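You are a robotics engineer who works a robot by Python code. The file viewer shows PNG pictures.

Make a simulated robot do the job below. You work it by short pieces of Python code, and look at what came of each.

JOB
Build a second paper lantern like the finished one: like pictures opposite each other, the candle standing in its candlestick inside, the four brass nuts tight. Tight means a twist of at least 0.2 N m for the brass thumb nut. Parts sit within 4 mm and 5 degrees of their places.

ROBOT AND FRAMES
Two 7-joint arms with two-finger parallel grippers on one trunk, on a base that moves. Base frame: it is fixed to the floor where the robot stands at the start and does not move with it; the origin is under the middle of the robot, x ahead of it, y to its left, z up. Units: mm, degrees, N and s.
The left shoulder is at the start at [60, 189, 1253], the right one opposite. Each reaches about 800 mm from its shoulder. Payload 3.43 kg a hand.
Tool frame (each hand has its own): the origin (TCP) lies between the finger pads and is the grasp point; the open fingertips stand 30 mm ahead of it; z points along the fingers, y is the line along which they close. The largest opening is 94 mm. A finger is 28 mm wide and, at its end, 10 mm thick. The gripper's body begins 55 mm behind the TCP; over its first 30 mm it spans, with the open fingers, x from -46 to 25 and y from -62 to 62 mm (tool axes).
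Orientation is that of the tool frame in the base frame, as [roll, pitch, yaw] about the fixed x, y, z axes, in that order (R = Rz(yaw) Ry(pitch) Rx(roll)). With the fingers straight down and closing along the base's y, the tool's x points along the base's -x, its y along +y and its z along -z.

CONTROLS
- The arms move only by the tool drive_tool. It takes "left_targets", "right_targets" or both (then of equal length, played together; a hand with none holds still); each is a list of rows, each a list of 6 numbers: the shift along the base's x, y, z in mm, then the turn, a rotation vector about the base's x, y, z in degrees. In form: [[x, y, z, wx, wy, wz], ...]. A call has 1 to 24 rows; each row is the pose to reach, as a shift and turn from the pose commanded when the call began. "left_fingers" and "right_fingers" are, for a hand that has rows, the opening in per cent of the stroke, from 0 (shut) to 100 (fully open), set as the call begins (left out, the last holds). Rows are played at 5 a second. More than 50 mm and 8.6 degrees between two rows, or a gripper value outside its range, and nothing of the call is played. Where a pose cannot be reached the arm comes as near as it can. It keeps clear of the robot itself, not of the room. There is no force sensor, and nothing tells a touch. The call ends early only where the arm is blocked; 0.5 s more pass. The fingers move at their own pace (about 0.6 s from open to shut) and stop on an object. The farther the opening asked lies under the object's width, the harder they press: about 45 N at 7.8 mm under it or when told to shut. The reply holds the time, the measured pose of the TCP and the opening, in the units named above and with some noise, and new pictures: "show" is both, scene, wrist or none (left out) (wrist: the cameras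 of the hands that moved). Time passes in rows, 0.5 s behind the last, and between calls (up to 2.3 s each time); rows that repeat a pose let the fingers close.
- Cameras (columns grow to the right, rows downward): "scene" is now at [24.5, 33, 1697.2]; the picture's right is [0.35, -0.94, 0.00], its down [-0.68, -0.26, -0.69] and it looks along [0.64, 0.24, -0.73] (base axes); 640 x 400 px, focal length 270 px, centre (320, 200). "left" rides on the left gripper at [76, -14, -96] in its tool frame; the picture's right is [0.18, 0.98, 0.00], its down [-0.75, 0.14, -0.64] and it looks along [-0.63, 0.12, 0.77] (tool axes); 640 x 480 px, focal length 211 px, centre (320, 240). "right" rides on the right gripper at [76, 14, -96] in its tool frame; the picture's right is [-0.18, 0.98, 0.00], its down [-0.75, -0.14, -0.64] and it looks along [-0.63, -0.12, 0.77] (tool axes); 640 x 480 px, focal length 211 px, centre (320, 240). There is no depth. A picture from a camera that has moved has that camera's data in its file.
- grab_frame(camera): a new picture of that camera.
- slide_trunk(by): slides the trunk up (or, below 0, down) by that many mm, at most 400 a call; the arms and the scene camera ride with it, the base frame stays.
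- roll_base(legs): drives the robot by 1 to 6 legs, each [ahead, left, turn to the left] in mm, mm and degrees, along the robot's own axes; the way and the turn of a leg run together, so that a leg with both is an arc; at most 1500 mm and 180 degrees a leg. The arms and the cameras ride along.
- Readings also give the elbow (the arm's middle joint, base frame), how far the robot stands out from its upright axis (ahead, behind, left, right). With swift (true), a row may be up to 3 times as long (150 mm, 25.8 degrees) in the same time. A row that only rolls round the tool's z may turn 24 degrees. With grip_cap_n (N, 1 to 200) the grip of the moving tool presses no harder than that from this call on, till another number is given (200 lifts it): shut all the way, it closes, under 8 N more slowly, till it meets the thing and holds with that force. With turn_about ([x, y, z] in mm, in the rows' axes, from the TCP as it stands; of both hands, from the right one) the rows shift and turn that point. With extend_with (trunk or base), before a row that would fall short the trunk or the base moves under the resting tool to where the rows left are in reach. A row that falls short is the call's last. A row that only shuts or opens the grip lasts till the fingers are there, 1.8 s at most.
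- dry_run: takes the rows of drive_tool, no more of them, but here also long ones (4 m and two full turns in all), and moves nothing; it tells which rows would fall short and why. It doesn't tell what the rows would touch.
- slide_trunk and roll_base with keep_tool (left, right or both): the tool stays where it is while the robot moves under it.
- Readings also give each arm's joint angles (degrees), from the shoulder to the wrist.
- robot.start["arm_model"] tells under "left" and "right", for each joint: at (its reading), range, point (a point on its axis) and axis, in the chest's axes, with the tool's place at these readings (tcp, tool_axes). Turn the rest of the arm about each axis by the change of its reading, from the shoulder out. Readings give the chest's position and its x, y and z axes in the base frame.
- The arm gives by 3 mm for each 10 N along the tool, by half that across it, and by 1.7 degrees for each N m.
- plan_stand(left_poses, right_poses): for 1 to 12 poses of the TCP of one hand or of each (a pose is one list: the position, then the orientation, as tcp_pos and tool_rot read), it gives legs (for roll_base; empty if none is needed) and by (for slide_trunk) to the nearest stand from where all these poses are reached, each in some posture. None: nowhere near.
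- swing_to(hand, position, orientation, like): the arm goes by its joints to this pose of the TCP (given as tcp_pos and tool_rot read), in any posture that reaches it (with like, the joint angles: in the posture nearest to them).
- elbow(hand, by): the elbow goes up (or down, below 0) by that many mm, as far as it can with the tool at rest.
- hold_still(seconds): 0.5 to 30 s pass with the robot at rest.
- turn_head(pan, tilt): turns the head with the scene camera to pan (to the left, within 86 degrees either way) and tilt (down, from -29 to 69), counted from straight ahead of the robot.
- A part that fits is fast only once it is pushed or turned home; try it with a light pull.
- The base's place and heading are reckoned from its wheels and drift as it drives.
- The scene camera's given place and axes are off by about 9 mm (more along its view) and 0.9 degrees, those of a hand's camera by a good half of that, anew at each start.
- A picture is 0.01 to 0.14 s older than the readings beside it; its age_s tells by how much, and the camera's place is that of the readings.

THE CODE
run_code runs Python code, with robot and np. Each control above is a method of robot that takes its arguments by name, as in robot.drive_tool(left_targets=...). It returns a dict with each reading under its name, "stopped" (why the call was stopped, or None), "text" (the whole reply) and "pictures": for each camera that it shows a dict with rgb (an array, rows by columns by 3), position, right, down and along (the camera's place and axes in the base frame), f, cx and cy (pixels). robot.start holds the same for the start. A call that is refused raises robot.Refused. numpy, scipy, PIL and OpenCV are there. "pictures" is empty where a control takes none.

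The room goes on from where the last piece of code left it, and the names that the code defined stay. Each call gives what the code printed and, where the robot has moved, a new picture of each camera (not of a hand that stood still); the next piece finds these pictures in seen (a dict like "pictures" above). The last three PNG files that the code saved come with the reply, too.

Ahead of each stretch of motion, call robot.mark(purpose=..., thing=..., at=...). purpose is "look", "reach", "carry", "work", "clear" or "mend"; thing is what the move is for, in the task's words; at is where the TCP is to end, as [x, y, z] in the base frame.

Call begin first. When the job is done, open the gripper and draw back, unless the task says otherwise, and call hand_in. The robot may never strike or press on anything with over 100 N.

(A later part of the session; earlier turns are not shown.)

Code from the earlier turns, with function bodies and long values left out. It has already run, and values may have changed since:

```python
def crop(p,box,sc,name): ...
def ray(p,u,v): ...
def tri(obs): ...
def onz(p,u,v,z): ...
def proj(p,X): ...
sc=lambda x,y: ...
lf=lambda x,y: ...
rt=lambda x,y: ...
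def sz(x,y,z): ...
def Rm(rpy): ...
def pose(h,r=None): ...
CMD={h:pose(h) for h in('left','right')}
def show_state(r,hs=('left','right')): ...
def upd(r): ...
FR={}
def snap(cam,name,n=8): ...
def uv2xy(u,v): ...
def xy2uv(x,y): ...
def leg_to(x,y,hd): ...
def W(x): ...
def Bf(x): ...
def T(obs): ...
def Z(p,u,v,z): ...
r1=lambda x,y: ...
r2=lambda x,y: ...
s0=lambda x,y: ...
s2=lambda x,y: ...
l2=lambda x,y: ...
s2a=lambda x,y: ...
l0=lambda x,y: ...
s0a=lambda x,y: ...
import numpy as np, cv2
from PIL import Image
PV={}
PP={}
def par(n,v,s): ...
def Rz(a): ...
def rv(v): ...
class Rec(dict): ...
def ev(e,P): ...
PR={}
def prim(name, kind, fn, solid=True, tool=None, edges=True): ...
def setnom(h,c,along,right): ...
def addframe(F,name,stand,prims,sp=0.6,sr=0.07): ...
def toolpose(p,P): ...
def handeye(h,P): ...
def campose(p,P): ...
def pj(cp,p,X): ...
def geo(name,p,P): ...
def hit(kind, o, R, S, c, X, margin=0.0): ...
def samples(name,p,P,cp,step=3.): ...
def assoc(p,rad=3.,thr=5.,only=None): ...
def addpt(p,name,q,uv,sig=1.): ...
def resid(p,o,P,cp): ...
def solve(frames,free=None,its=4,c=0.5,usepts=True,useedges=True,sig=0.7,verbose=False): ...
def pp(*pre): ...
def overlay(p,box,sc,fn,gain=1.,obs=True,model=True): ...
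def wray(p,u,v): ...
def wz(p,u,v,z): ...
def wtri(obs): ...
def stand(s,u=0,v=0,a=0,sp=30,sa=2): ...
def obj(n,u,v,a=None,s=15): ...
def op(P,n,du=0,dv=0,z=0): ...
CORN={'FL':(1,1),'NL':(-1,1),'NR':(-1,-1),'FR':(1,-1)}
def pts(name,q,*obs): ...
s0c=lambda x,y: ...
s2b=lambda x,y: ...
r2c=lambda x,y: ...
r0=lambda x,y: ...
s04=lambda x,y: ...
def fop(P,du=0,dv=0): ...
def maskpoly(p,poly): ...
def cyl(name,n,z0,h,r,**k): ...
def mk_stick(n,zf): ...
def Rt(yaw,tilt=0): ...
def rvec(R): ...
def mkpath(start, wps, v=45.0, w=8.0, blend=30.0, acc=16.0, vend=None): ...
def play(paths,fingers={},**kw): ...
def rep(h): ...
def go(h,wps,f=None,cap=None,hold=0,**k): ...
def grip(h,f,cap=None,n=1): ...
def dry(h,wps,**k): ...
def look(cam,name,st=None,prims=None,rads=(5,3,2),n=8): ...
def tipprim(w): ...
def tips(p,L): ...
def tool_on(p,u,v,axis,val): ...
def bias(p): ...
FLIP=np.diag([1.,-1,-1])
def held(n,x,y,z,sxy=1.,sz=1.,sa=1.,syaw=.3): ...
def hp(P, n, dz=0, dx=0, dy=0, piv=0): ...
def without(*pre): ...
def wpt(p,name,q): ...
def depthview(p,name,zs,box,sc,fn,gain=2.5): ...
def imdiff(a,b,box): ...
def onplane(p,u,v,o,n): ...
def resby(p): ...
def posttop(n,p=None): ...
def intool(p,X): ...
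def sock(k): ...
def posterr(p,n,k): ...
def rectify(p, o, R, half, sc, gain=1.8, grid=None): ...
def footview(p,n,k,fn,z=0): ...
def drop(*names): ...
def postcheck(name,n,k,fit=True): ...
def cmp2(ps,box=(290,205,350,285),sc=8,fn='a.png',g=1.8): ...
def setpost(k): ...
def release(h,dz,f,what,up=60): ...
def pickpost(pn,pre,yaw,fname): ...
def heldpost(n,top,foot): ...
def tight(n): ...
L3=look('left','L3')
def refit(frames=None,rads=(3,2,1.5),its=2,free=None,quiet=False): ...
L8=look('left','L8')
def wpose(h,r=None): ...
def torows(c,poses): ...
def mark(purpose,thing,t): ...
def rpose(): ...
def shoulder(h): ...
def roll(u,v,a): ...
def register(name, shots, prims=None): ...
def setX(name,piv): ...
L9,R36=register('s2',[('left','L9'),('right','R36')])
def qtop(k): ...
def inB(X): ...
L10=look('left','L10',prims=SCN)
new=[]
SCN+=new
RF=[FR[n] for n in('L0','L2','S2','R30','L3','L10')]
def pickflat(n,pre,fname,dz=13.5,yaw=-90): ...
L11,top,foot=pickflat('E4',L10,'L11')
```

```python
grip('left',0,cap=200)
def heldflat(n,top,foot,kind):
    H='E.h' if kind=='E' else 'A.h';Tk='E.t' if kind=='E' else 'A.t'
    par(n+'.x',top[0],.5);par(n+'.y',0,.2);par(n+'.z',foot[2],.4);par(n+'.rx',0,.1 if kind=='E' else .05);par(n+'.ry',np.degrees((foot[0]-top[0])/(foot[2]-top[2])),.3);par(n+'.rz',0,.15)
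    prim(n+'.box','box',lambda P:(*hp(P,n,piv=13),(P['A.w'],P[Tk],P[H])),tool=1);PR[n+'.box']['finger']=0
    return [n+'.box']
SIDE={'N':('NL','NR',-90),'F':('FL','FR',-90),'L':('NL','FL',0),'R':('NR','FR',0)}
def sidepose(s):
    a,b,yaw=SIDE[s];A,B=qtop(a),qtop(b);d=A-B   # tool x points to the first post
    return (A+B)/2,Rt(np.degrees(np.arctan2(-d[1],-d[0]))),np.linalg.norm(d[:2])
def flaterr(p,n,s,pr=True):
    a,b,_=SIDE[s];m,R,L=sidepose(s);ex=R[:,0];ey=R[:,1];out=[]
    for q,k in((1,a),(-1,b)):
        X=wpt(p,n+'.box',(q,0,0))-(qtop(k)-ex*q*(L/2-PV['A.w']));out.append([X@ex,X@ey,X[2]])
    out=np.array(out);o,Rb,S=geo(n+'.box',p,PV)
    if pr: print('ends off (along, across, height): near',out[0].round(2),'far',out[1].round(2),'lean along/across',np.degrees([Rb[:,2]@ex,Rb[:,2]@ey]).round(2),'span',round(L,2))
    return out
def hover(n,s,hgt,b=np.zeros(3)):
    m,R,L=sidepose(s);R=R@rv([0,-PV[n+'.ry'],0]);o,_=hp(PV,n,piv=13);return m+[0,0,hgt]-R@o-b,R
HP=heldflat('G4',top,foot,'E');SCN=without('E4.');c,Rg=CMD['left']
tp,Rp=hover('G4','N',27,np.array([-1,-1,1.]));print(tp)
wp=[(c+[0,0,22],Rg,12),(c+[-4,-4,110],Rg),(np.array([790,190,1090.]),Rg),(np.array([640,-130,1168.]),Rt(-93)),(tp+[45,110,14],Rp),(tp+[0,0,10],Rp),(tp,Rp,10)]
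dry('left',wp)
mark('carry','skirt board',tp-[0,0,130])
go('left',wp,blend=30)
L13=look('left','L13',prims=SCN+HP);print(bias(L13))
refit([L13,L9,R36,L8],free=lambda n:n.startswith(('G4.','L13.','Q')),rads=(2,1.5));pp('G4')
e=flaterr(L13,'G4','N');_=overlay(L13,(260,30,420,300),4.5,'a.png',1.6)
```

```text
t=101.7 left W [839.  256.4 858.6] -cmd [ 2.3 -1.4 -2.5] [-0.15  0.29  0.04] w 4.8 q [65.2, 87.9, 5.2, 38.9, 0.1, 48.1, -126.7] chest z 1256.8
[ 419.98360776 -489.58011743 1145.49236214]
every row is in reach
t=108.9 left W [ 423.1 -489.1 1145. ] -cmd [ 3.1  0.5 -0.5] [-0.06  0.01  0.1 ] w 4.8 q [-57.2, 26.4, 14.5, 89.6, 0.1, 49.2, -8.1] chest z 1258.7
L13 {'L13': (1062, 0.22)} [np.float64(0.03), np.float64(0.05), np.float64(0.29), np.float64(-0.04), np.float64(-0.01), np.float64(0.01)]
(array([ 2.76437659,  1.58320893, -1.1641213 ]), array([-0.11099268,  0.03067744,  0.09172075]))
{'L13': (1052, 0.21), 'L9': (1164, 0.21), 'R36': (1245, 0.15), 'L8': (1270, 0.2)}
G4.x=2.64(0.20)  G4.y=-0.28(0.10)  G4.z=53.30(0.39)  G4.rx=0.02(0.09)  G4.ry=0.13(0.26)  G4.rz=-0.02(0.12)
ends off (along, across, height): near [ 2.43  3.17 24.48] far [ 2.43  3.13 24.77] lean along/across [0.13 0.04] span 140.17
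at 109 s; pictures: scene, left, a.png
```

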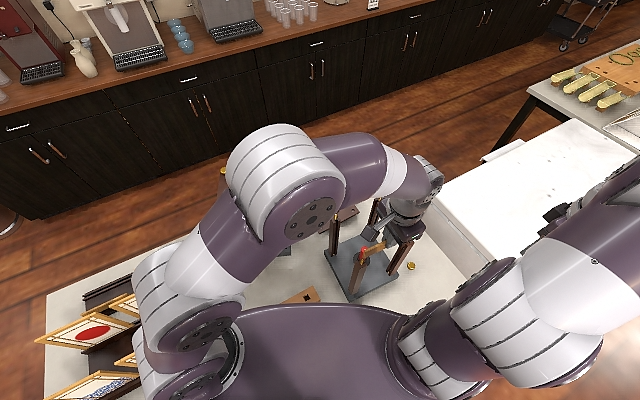

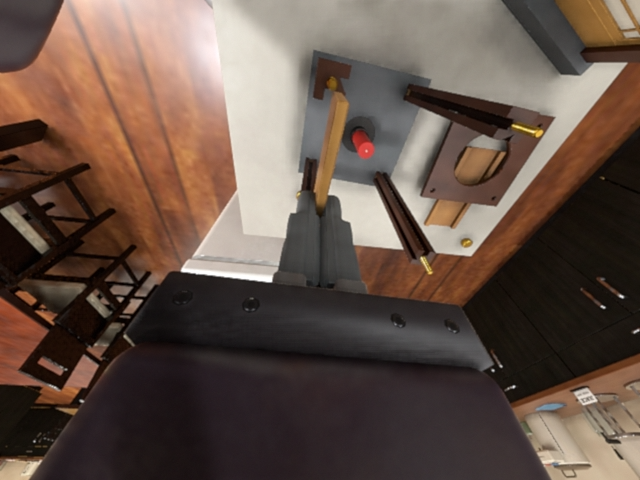

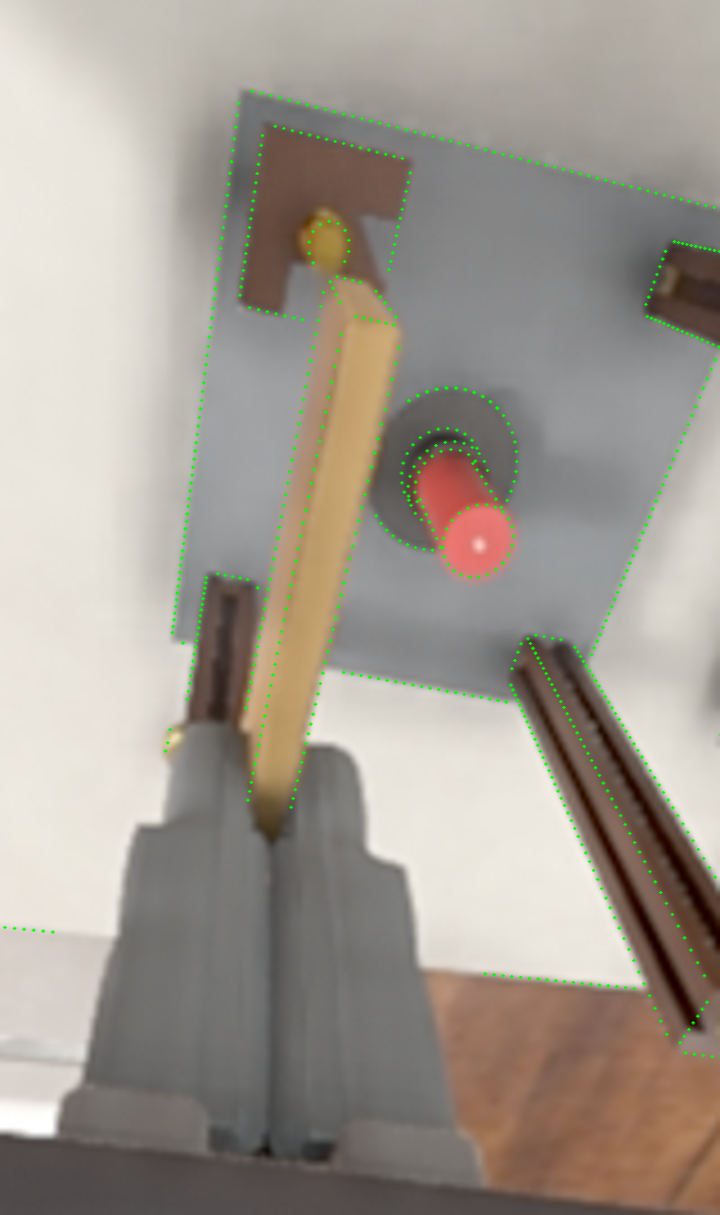

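```python
def steer(e,s,dz,v=5,gain=1.,rot=True,hold=0):
    m,R,L=sidepose(s);c,Rc=CMD['left'];mean=e.mean(0)
    dyaw=(e[0,1]-e[1,1])/130;dp=(e[0,2]-e[1,2])/130
    Rn=Rc
    if rot: Rn=rv(np.degrees(-dyaw*R[:,2]))@Rc
    c2=c-gain*(R[:,0]*mean[0]+R[:,1]*mean[1])
    k=min(abs(dz)*.35,4)
    go('left',[(c2+[0,0,-k],Rn,min(v,3)),(c2+[0,0,dz],Rn,v)],blend=1.5,acc=4,hold=hold)
def grooveview(p,n,s,fn,sc=22):
    a,b,_=SIDE[s];m,R,L=sidepose(s);o=qtop(a);Rr=R@FLIP;im=rectify(p,o,Rr,15,sc,1.7);im2=im.copy();cp=campose(p,PV)
    def put(X,col):
        d=X-cp[0];Y=Rr.T@(cp[0]+d*((o-cp[0])[2])/d[2]-o);cv2.circle(im2,(int((15-Y[1])*sc),int((15-Y[0])*sc)),2,col,-1)
    for t in np.linspace(-1,1,7):
        put(wpt(p,n+'.box',(1,t,0)),(0,255,0))
        put(o+Rr@[-4.6,t*3.6,0],(255,0,0))
        for sg in(1,-1):
            put(wpt(p,n+'.box',(1-(t+1)*.06,sg,0)),(0,255,0));put(o+Rr@[-7.7+t*3.1,sg*3.6,0],(255,0,0))
            put(o+Rr@[t*10.7,sg*10.7,0],(0,128,255));put(o+Rr@[sg*10.7,t*10.7,0],(0,128,255))
    Image.fromarray(np.hstack([im,im2])).save(fn)
def flatlook(name,n,s,fn='a.png',fit=True):
    p=look('left',name,prims=SCN+HP,rads=(2.5,1.5));drop(name);a=SIDE[s][0]
    if fit: refit([p],free=lambda m:m.startswith((name+'.','Q'+a+'.t')),rads=(1.5,),quiet=True)
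    print('bias',*[x.round(2) for x in bias(p)]);e=flaterr(p,n,s)
    if fn: grooveview(p,n,s,fn)
    return p,e
par('P.sr',2.95,0)
grooveview(L13,'G4','N','b.png')
steer(e,'N',-21.5)
L14,e=flatlook('L14','G4','N')
```

```text
t=110.4 left W [ 418.4 -491.  1123.9] -cmd [ 1.8  0.7 -0.1] [-0.05  0.1  -0.02] w 4.8 q [-57.8, 28.2, 15.7, 89.3, 0.1, 46.5, -7.5] chest z 1258.7
L14 {'L14': (1084, 0.2)} [np.float64(-0.2), np.float64(0.1), np.float64(0.3), np.float64(-0.04), np.float64(-0.04), np.float64(0.08)]
bias [ 1.33  1.57 -0.04] [-0.08  0.02  0.05]
ends off (along, across, height): near [-0.18 -1.4   4.23] far [-0.18 -1.55  4.46] lean along/across [0.1  0.03] span 140.38
at 110 s; pictures: scene, left, b.png, a.png
```

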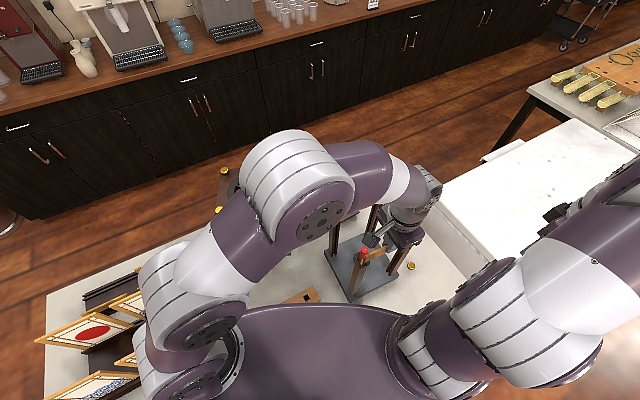

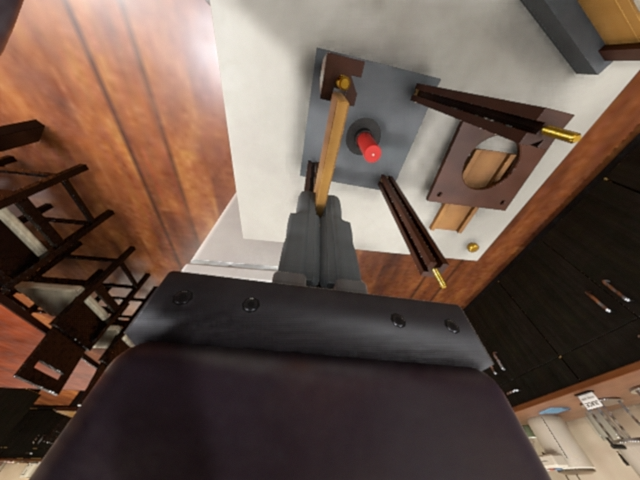

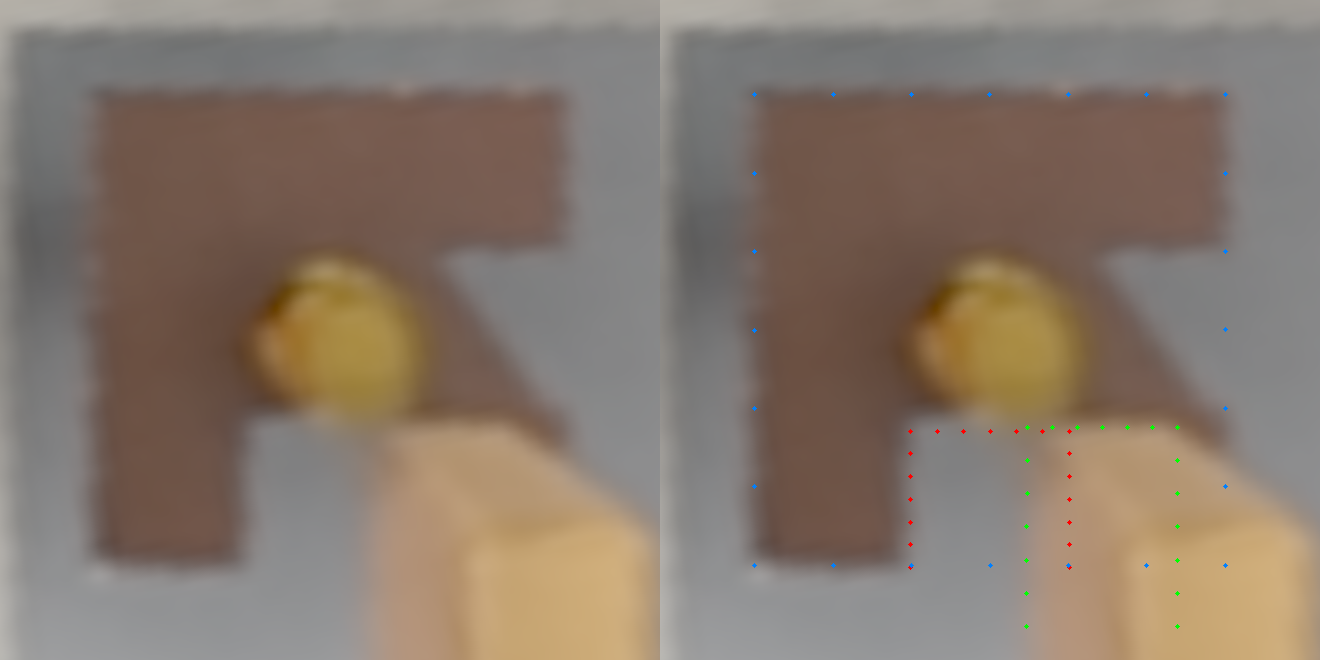

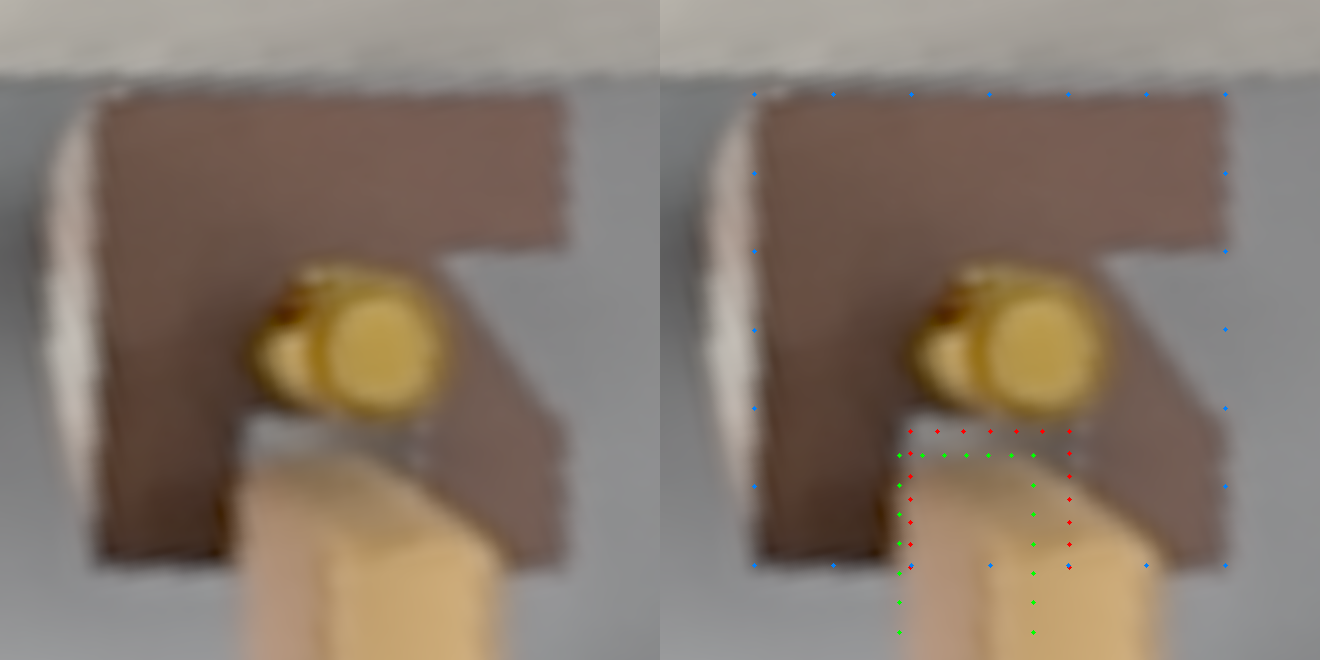

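```python
steer(e,'N',-2.6,v=2,gain=.85)
L15,e=flatlook('L15','G4','N')
```

```text
t=111.1 left W [ 419.4 -489.4 1120.1] -cmd [ 1.5  2.3 -1.3] [-0.06  0.    0.02] w 4.8 q [-57.7, 28.4, 16.0, 89.4, 0.1, 46.0, -7.6] chest z 1258.7
L15 {'L15': (1110, 0.2)} [np.float64(-0.97), np.float64(-0.67), np.float64(0.78), np.float64(-0.02), np.float64(0.01), np.float64(0.03)]
bias [ 0.96  2.26 -0.85] [-0.05  0.02  0.01]
ends off (along, across, height): near [ 0.67 -0.67  0.85] far [ 0.67 -0.69  1.01] lean along/across [0.07 0.04] span 140.36
at 111 s; pictures: scene, left, a.png
```

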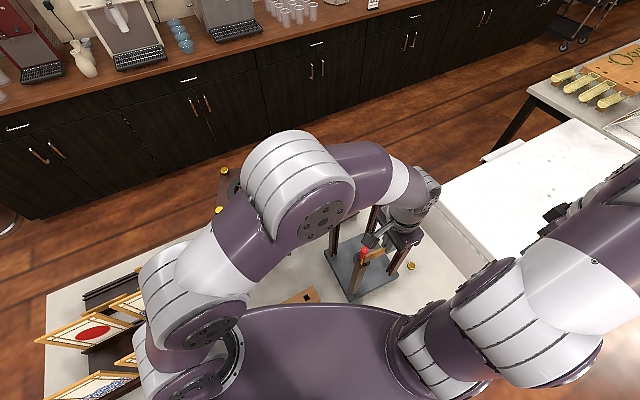

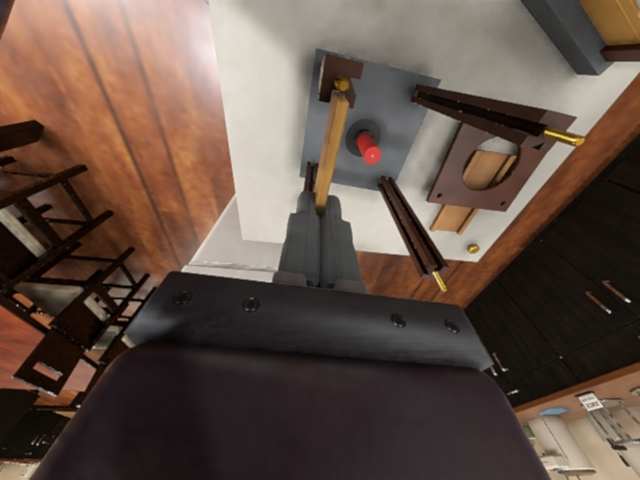

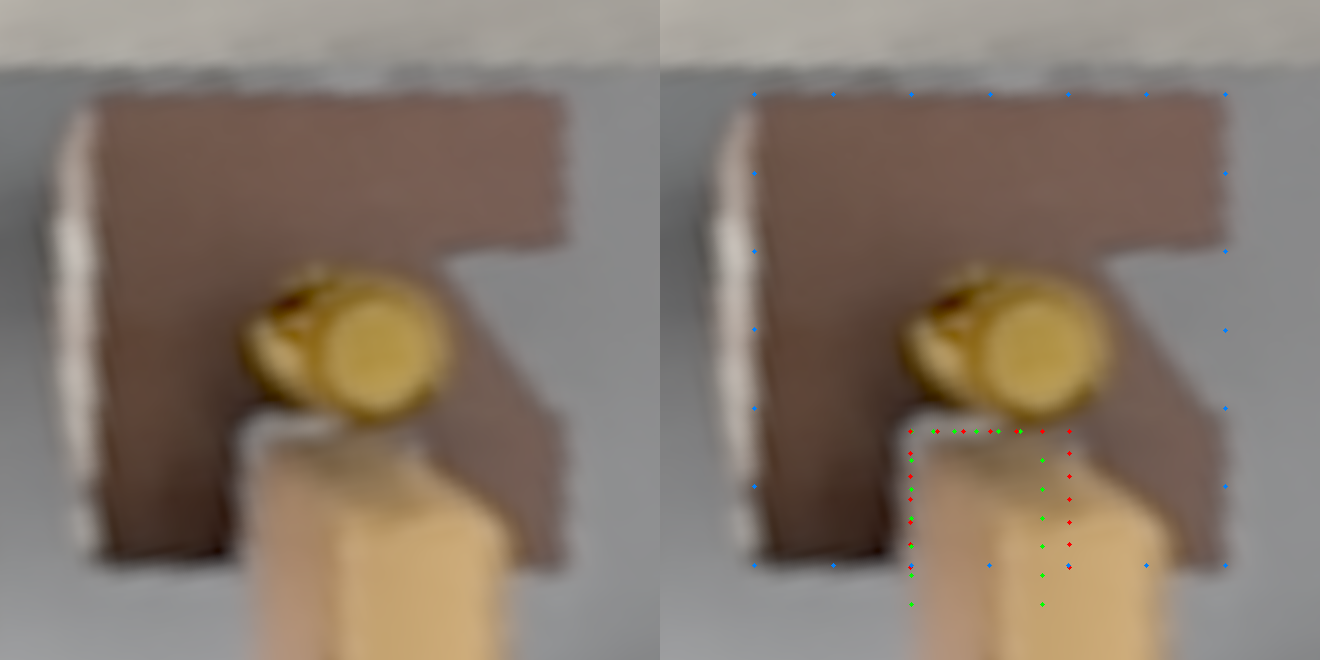

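```python
steer(e,'N',-8,v=2.5,gain=.6,rot=False)
L16,e=flatlook('L16','G4','N');print(imdiff(L15,L16,(316,120,346,200)))
```

```text
t=112.2 left W [ 420.8 -491.9 1111.6] -cmd [ 2.6  0.2 -1.8] [-0.06  0.    0.02] w 4.8 q [-57.5, 29.2, 16.5, 89.2, 0.1, 44.8, -7.8] chest z 1258.7
L16 {'L16': (1114, 0.22)} [np.float64(-0.54), np.float64(0.42), np.float64(0.16), np.float64(-0.04), np.float64(0.02), np.float64(-0.01)]
bias [ 2.    1.63 -1.32] [-0.12  0.02  0.  ]
ends off (along, across, height): near [-0.42  0.28 -7.7 ] far [-0.42  0.78 -7.38] lean along/across [0.14 0.03] span 140.52
((-0.06241328006918323, 0.8134637049522695), 0.9812172746658325)
at 112 s; pictures: scene, left, a.png
```

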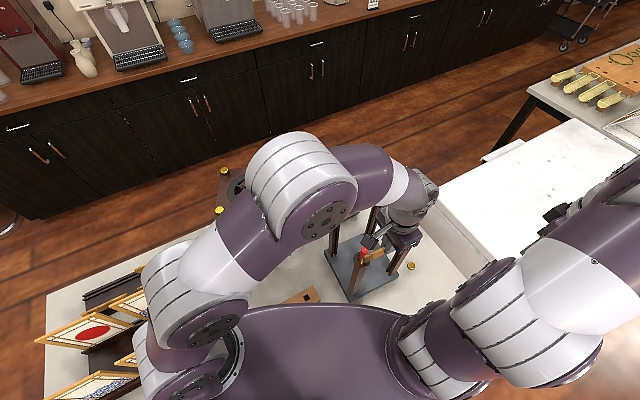

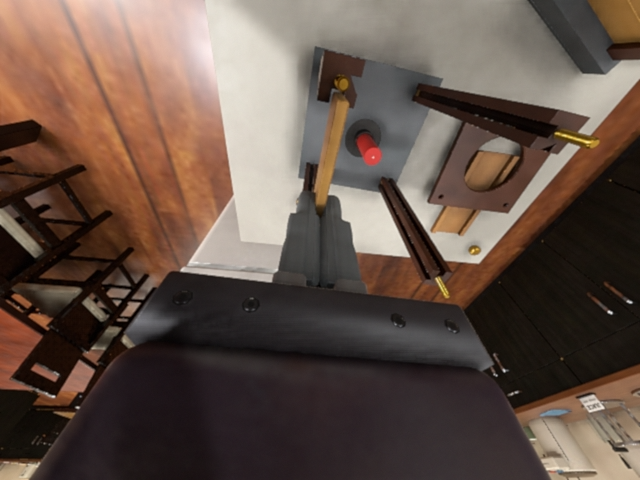

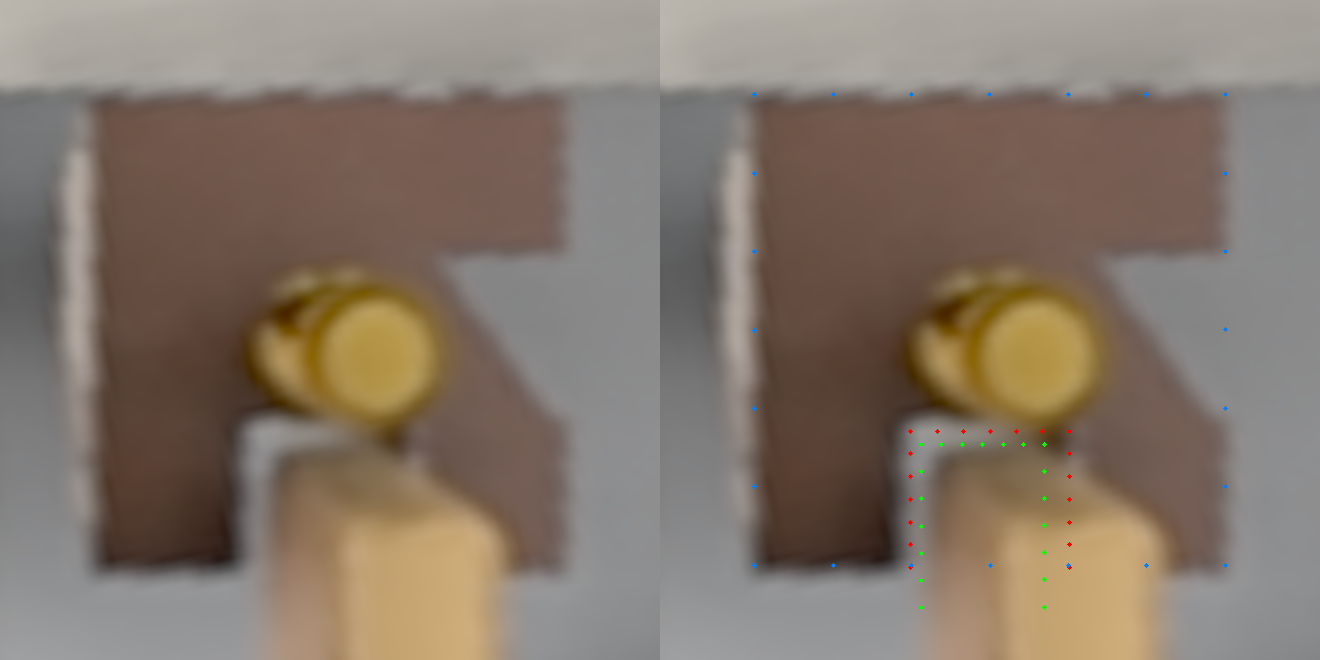

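```python
c,Rp=CMD['left'];m,R,L=sidepose('N');c2=c-R[:,1]*.3
go('left',[(c2+[0,0,-96],Rp)],v=16,acc=7)
L17=look('left','L17',prims=without('Q')+HP,rads=(2.5,1.5));drop('L17');print(bias(L17));e=flaterr(L17,'G4','N')
assert abs(bias(L17)[0][2]+1)<2
mark('clear','skirt board',CMD['left'][0]+[0,0,140])
grip('left',30,n=2)
L18=snap('left','L18');R37=snap('right','R37')
cmp2([L17,L18],(220,20,460,300),3,g=1.4);crop(R37,(380,130,640,330),4.5,'b.png')
```

```text
t=114.1 left W [ 419.2 -492.4 1015.8] -cmd [ 1.2 -0.3 -1.6] [-0.06  0.    0.02] w 4.8 q [-57.7, 41.3, 17.9, 88.7, 0.2, 31.8, -7.7] chest z 1260.0
L17 {'L17': (610, 0.21)} [np.float64(0.02), np.float64(0.65), np.float64(-0.13), np.float64(-0.01), np.float64(0.03), np.float64(-0.01)]
(array([ 0.99795798,  1.21065239, -1.80455031]), array([-0.0521815 ,  0.06373603, -0.00062523]))
ends off (along, across, height): near [  -0.86   -1.02 -104.1 ] far [  -0.86   -0.53 -103.94] lean along/across [0.07 0.08] span 140.52
t=114.9 left W [ 419.  -492.2 1016.2] -cmd [ 1.  -0.1 -1.2] [0.05 0.1  0.02] w 29.6 q [-57.7, 41.3, 17.9, 88.7, 0.2, 31.9, -7.6] chest z 1260.0
at 115 s; pictures: scene, left, a.png, b.png
```

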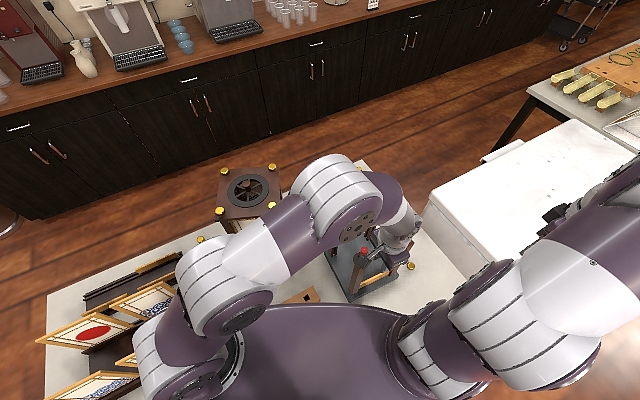

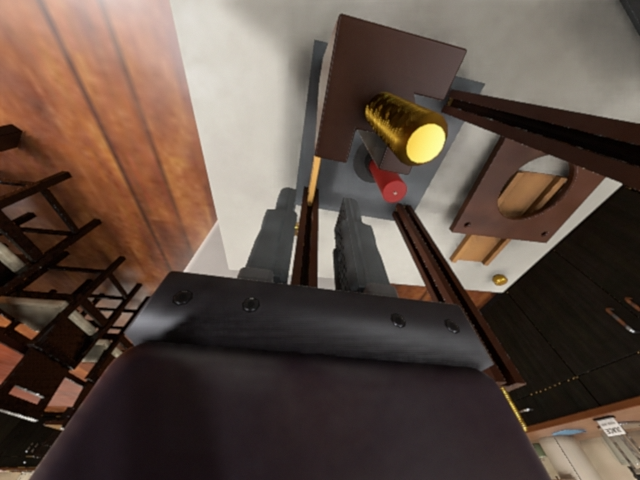

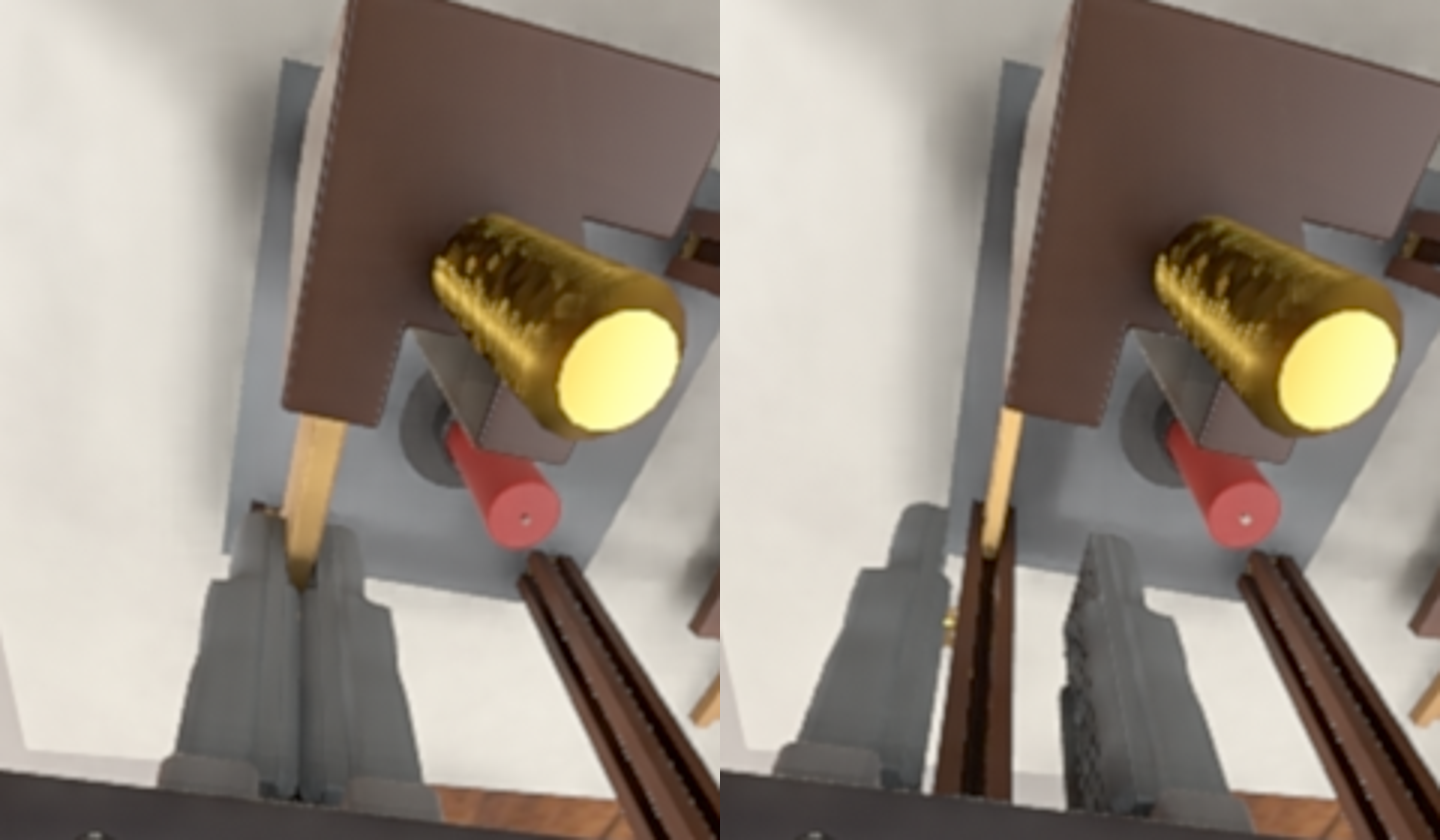

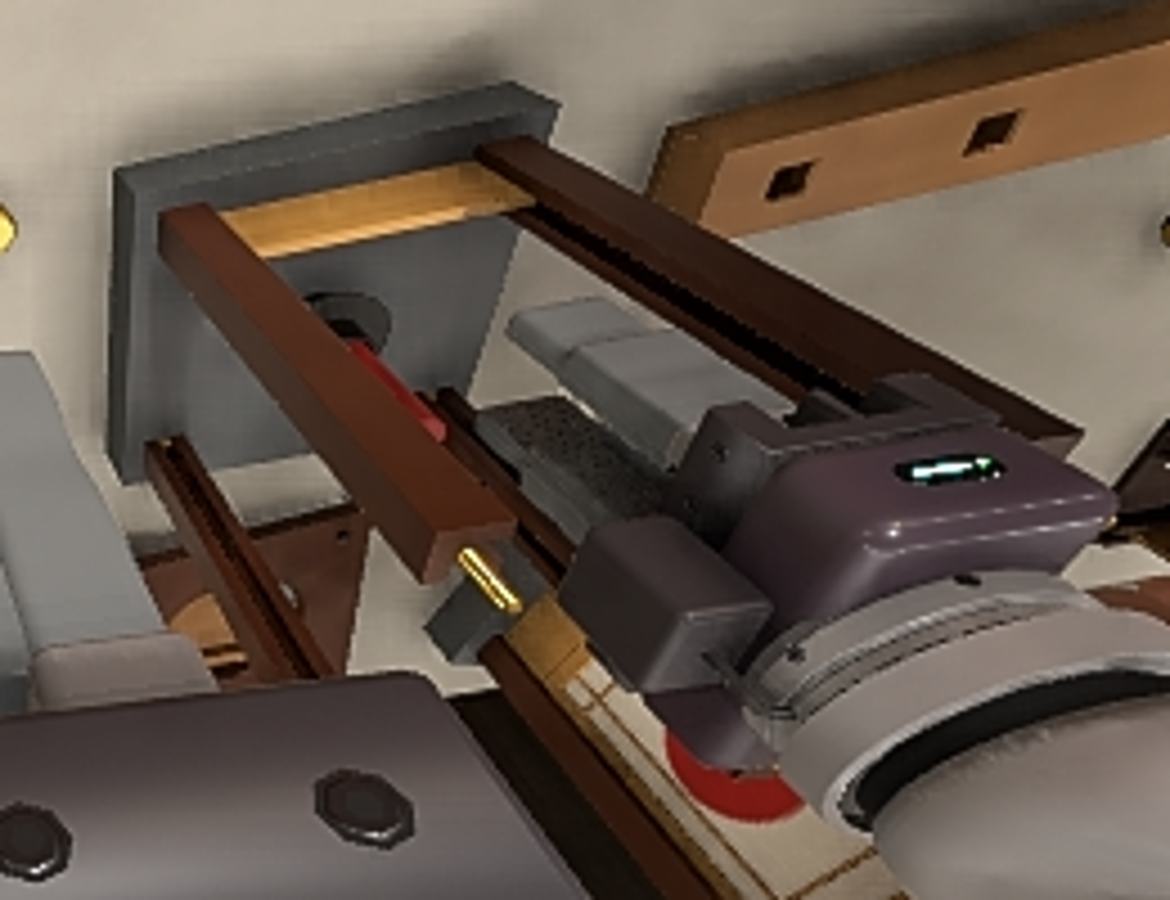

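```python
def setflat(s,kind):
    n='Z'+kind+s;par(n+'.a',0,.7);par(n+'.c',0,.6);par(n+'.z',0,1.5);ang={'N':180,'F':0,'L':90,'R':-90}[s]
    def f(P):
        o,R=op(P,'B',z=P['B.h']+P[n+'.z']+(P['E.h'] if kind=='A' else 0));R=R@Rz(ang)
        return o+R@np.array([P['B.p']+P[n+'.c'],P[n+'.a'],0]),R,(P[kind+'.t'],P['A.w'],P[kind+'.h'])
    prim(n+'.box','box',f);PR[n+'.box']['wt']=.3;SCN.append(n+'.box')
setflat('N','E')
def toboard(n,fname,up,via):
    c,Rc=CMD['left'];tE=wpt(L9,n+'.box',(0,0,1));Rg=Rt(-90+PV[n+'.a'])
    wp=[(np.r_[c[:2],up],Rc,35)]+via+[(np.r_[max(tE[0]-35,768),tE[1]-45,1085],Rg),(tE+[0,0,125],Rg),(tE+[0,0,72],Rg,25)]
    mark('reach','skirt board',tE+[0,0,14]);go('left',wp,blend=22,f=30)
    p=look('left',fname);refit([p,L10],rads=(2,1.5),free=lambda m:m.startswith((n+'.',fname+'.')),quiet=True);print(bias(p));pp(n);return p
L19=toboard('E2','L19',1155,[(np.array([640,-130,1150.]),Rt(-93))])
L20,top,foot=pickflat('E2',L19,'L20')
_=overlay(L20,(200,20,460,300),4,'a.png',1.4)
```

```text
t=122.3 left W [770.  261.4 917.9] -cmd [ 1.9  0.6 -0.3] [-0.2 -0.1  0.2] w 29.6 q [70.5, 63.4, 16.8, 64.7, 0.3, 35.1, -132.0] chest z 1261.1
L19 {'L19': (674, 0.28)} [np.float64(-0.92), np.float64(-0.26), np.float64(-0.51), np.float64(-0.13), np.float64(-0.02), np.float64(0.06)]
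(array([ 0.4070704 ,  1.65553599, -0.77779559]), array([-0.33611766, -0.07736229,  0.21314483]))
E2.u=768.11(0.06)  E2.v=260.87(0.15)  E2.a=-1.02(0.07)
t=123.5 left W [768.5 259.7 858.8] -cmd [ 0.7  0.1 -1.5] [-0.4  -0.14  0.36] w 29.6 q [70.3, 73.1, 16.3, 57.8, 0.3, 32.8, -131.8] chest z 1261.1
L20 {'L20': (454, 0.28)} [np.float64(-0.66), np.float64(-0.75), np.float64(0.31), np.float64(-0.14), np.float64(0.02), np.float64(-0.04)]
top [ 1.04 -0.22 13.33] foot [ 1.31 -0.27 54.15] ends [6.598e+01 4.000e-02 1.289e+01] [-63.9   -0.49  13.76]
at 123 s; pictures: scene, left, a.png
```

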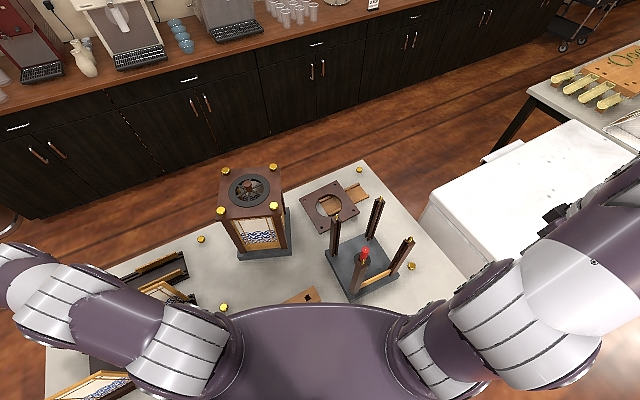

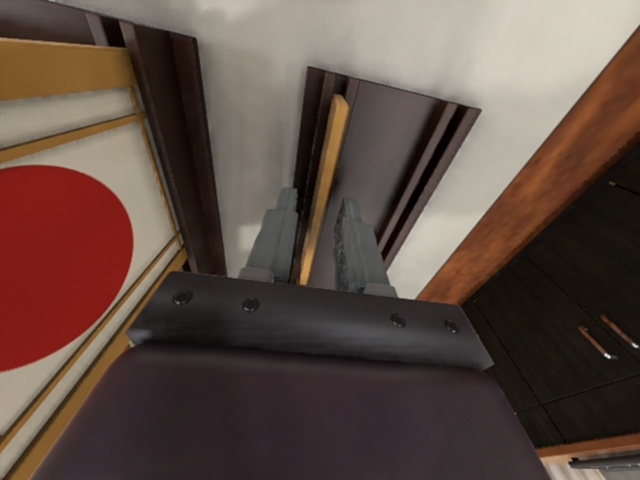

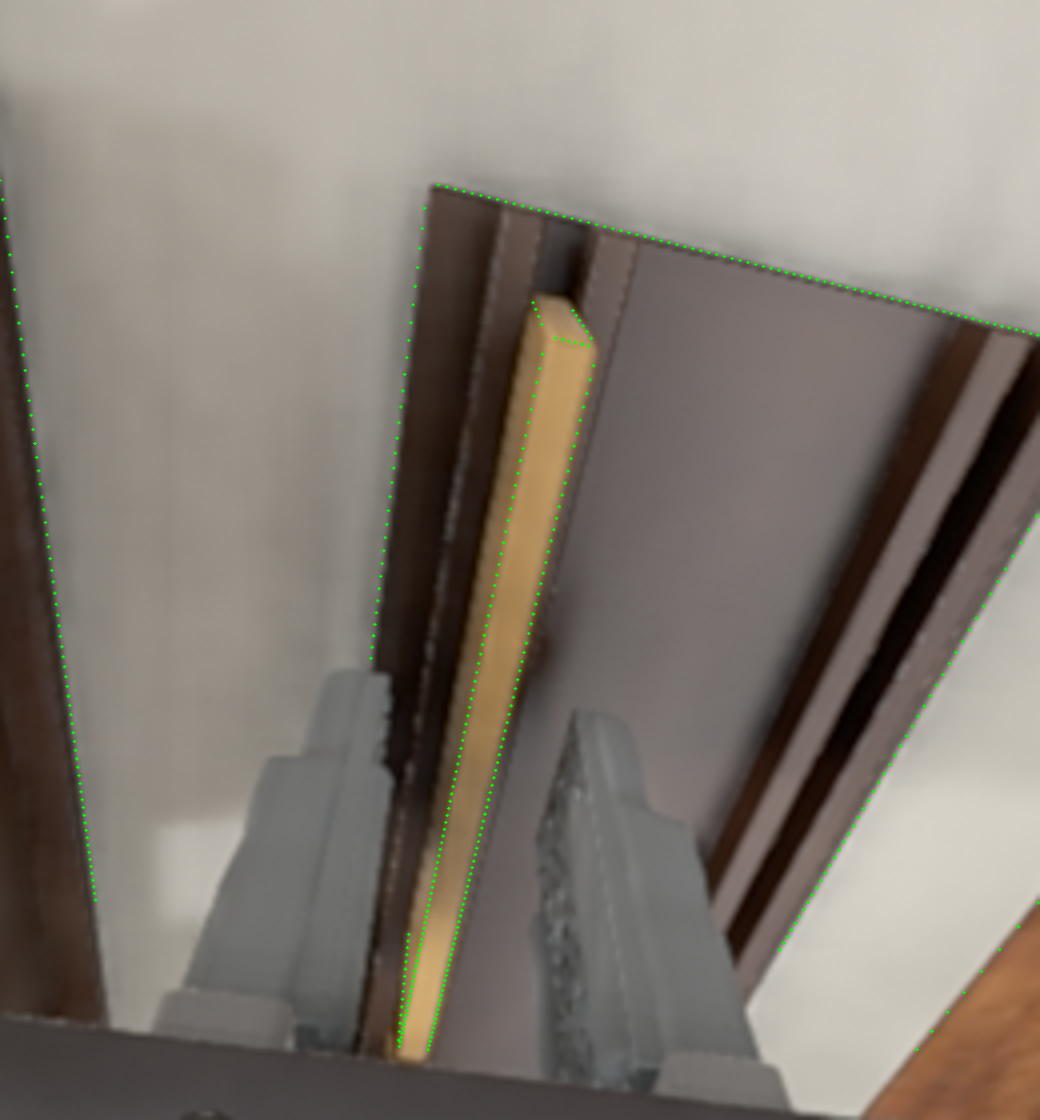

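```python
grip('left',0)
HP=heldflat('G2',top,foot,'E');SCN=without('E2.');c,Rg=CMD['left']
tp,Rp=hover('G2','L',27,np.array([1.3,1.3,-1.]));print(tp)
wp=[(c+[0,0,22],Rg,12),(c+[0,0,160],Rg),(np.array([765,200,1095.]),Rt(-86)),(np.array([640,-110,1168.]),Rt(-42)),(tp+[25,70,14],Rp),(tp+[0,0,10],Rp),(tp,Rp,10)]
dry('left',wp)
mark('carry','skirt board',tp-[0,0,130])
go('left',wp,blend=30)
def firstlook(name,n,s,extra=[]):
    p=look('left',name,prims=SCN+HP)
    for k in CORN: 
        for q in('.tu','.tv'): PP['Q'+k+q]=(PV['Q'+k+q],.15)
    pr=look('right',name+'r',prims=without('A','E','R'),rads=(3,1.5));drop(name+'r')
    refit([p,pr]+extra,free=lambda m:m.startswith((n+'.',name+'.',name+'r.')) or (m[0]=='Q' and m[-2]=='t'),rads=(2,1.5));pp(n);print('bias',*[x.round(2) for x in bias(p)])
    print({k:inB(qtop(k))[:2] for k in CORN})
    e=flaterr(p,n,s);grooveview(p,n,s,'a.png');_=overlay(p,(200,20,560,300),3.4,'b.png',1.5);return p,e
L21,e=firstlook('L21','G2','L')
```

```text
t=124.0 left W [768.2 259.5 858.8] -cmd [ 0.4 -0.  -1.5] [-0.3  -0.04  0.16] w 4.6 q [70.3, 73.0, 16.4, 57.9, 0.3, 32.8, -131.9] chest z 1261.1
[ 494.77692867 -424.81026028 1148.48975887]
every row is in reach
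t=130.7 left W [ 497.  -424.4 1148. ] -cmd [ 2.2  0.4 -0.5] [ 0.01  0.08 -0.13] w 4.6 q [-45.5, 16.1, 20.2, 100.1, -0.4, 43.5, 70.5] chest z 1264.6
L21 {'L21': (1939, 0.28)} [np.float64(0.18), np.float64(0.67), np.float64(0.07), np.float64(0.12), np.float64(0.04), np.float64(0.09)]
L21r {'L21r': (1199, 0.15)} [np.float64(0.91), np.float64(-0.06), np.float64(-0.0), np.float64(0.02), np.float64(0.02), np.float64(0.03)]
{'L21': (1875, 0.25), 'L21r': (1197, 0.15)}
G2.x=1.11(0.20)  G2.y=-0.22(0.10)  G2.z=54.29(0.39)  G2.rx=0.01(0.09)  G2.ry=0.41(0.27)  G2.rz=-0.05(0.12)
bias [ 1.99  1.65 -1.33] [ 0.1   0.1  -0.09]
{'FL': array([70.05, 70.6 ]), 'NL': array([-69.62,  70.28]), 'NR': array([-70.  , -70.08]), 'FR': array([ 70.77, -70.52])}
ends off (along, across, height): near [-0.68  0.47 26.72] far [-0.68 -0.2  26.35] lean along/across [-0.14 -0.08] span 139.67
at 131 s; pictures: scene, left, a.png, b.png
```

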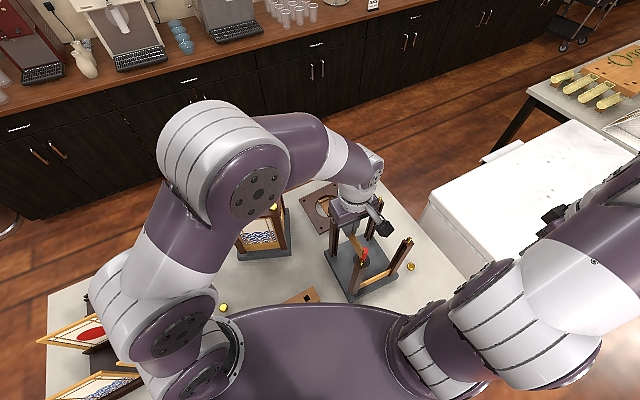

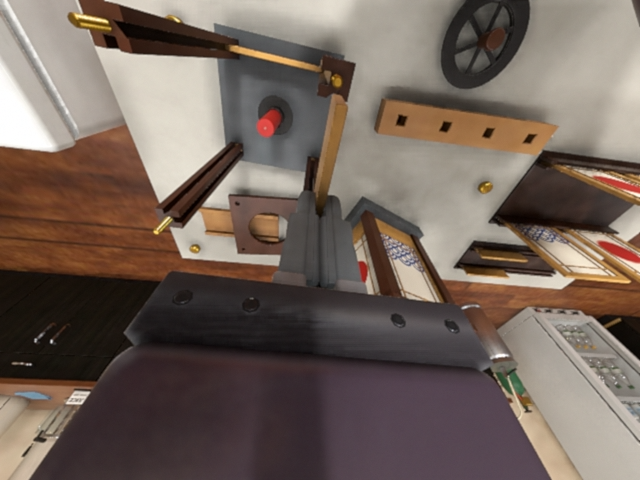

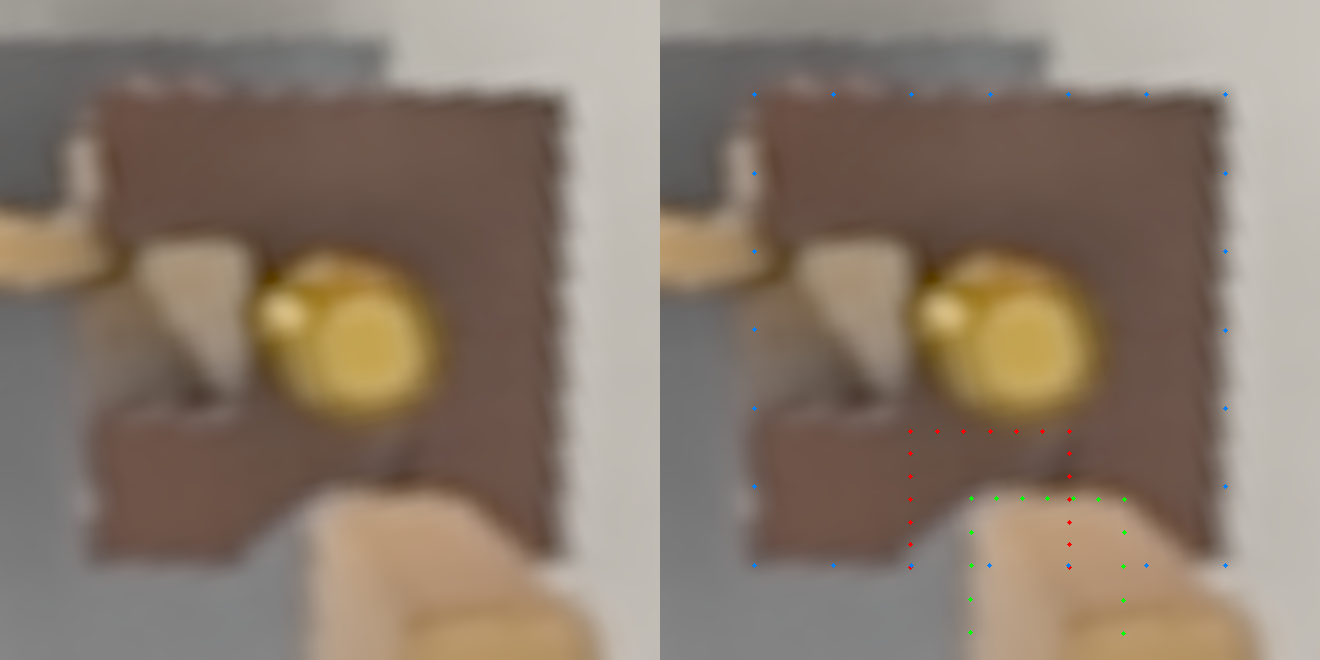

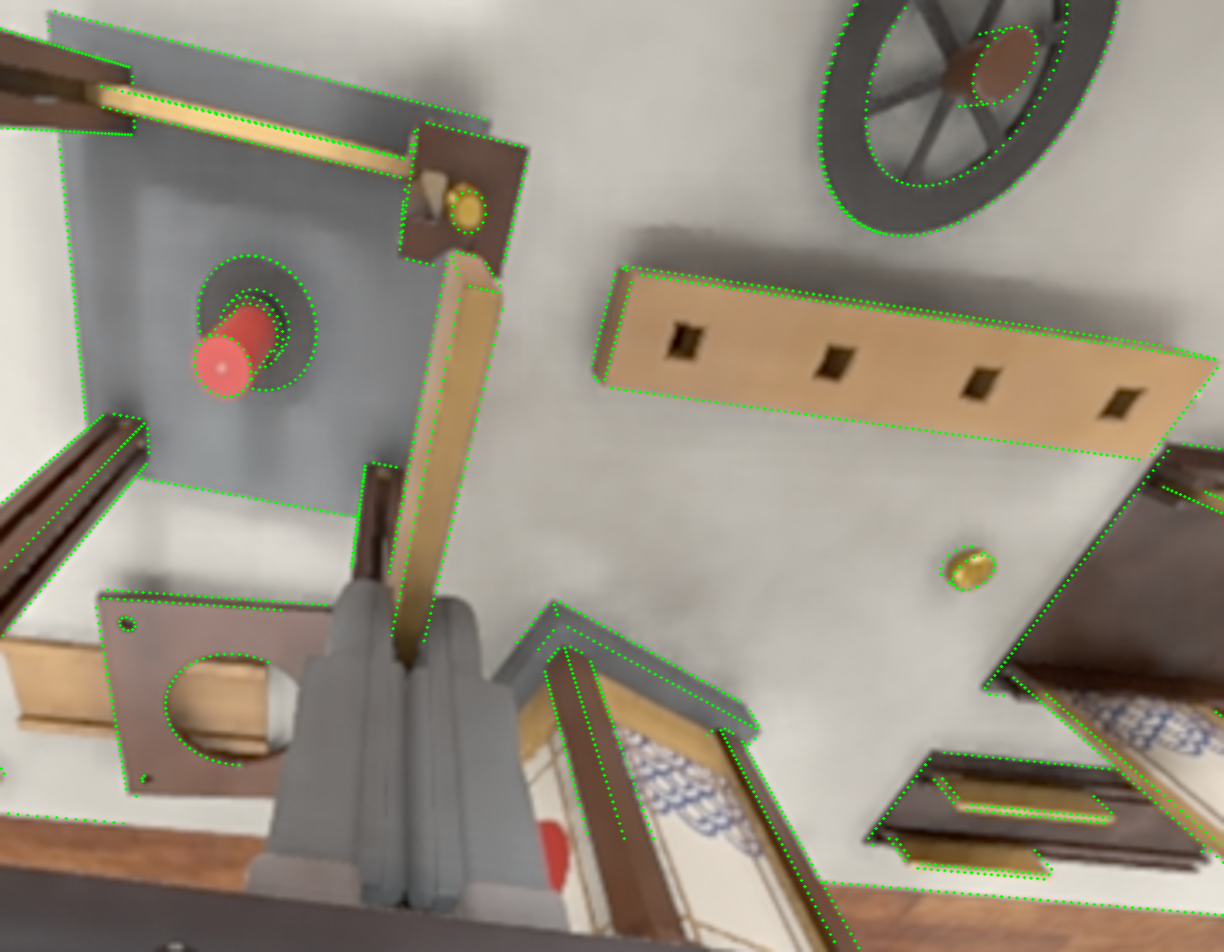

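```python
cnt=[100]
def nm(h='L'): cnt[0]+=1;return f'{h}{cnt[0]}'
def steer(e,s,dz,v=5,gain=1.,rot=.5,hold=0):
    m,R,L=sidepose(s);c,Rc=CMD['left'];mean=e.mean(0);dyaw=(e[0,1]-e[1,1])/130
    Rn=rv(np.degrees(-dyaw*rot*R[:,2]))@Rc
    c2=c-gain*(R[:,0]*mean[0]+R[:,1]*mean[1]);k=min(abs(dz)*.35,4)
    if dz<-5 and e[:,2].min()<3: k=.4
    go('left',[(c2+[0,0,-k],Rn,min(v,3)),(c2+[0,0,dz],Rn,v)],blend=min(k,1.5),acc=4,hold=hold)
def approach(n,s,e):
    steer(e,s,-(e[:,2].min()-2.6),v=6,gain=.8);p,e=flatlook(nm(),n,s)
    if np.abs(e[:,1]).max()>.75 or np.abs(e[:,0]).max()>.9:
        steer(e,s,-(e[:,2].min()-1.5),v=2,gain=.85);p,e=flatlook(nm(),n,s)
    return p,e
p,e=approach('G2','L',e)
```

```text
t=132.3 left W [ 495.2 -425.3 1122.2] -cmd [ 1.  -0.4 -2.5] [ 0.01  0.08 -0.27] w 4.6 q [-45.7, 18.1, 22.0, 100.1, -0.5, 39.6, 70.7] chest z 1264.6
L101 {'L101': (1888, 0.24)} [np.float64(1.03), np.float64(0.59), np.float64(0.69), np.float64(0.07), np.float64(-0.01), np.float64(0.05)]
bias [ 1.67  1.19 -1.85] [ 0.13  0.07 -0.22]
ends off (along, across, height): near [ 0.04 -0.08  2.41] far [ 0.04 -0.74  2.11] lean along/across [-0.11 -0.11] span 139.82
at 132 s; pictures: scene, left, a.png
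```

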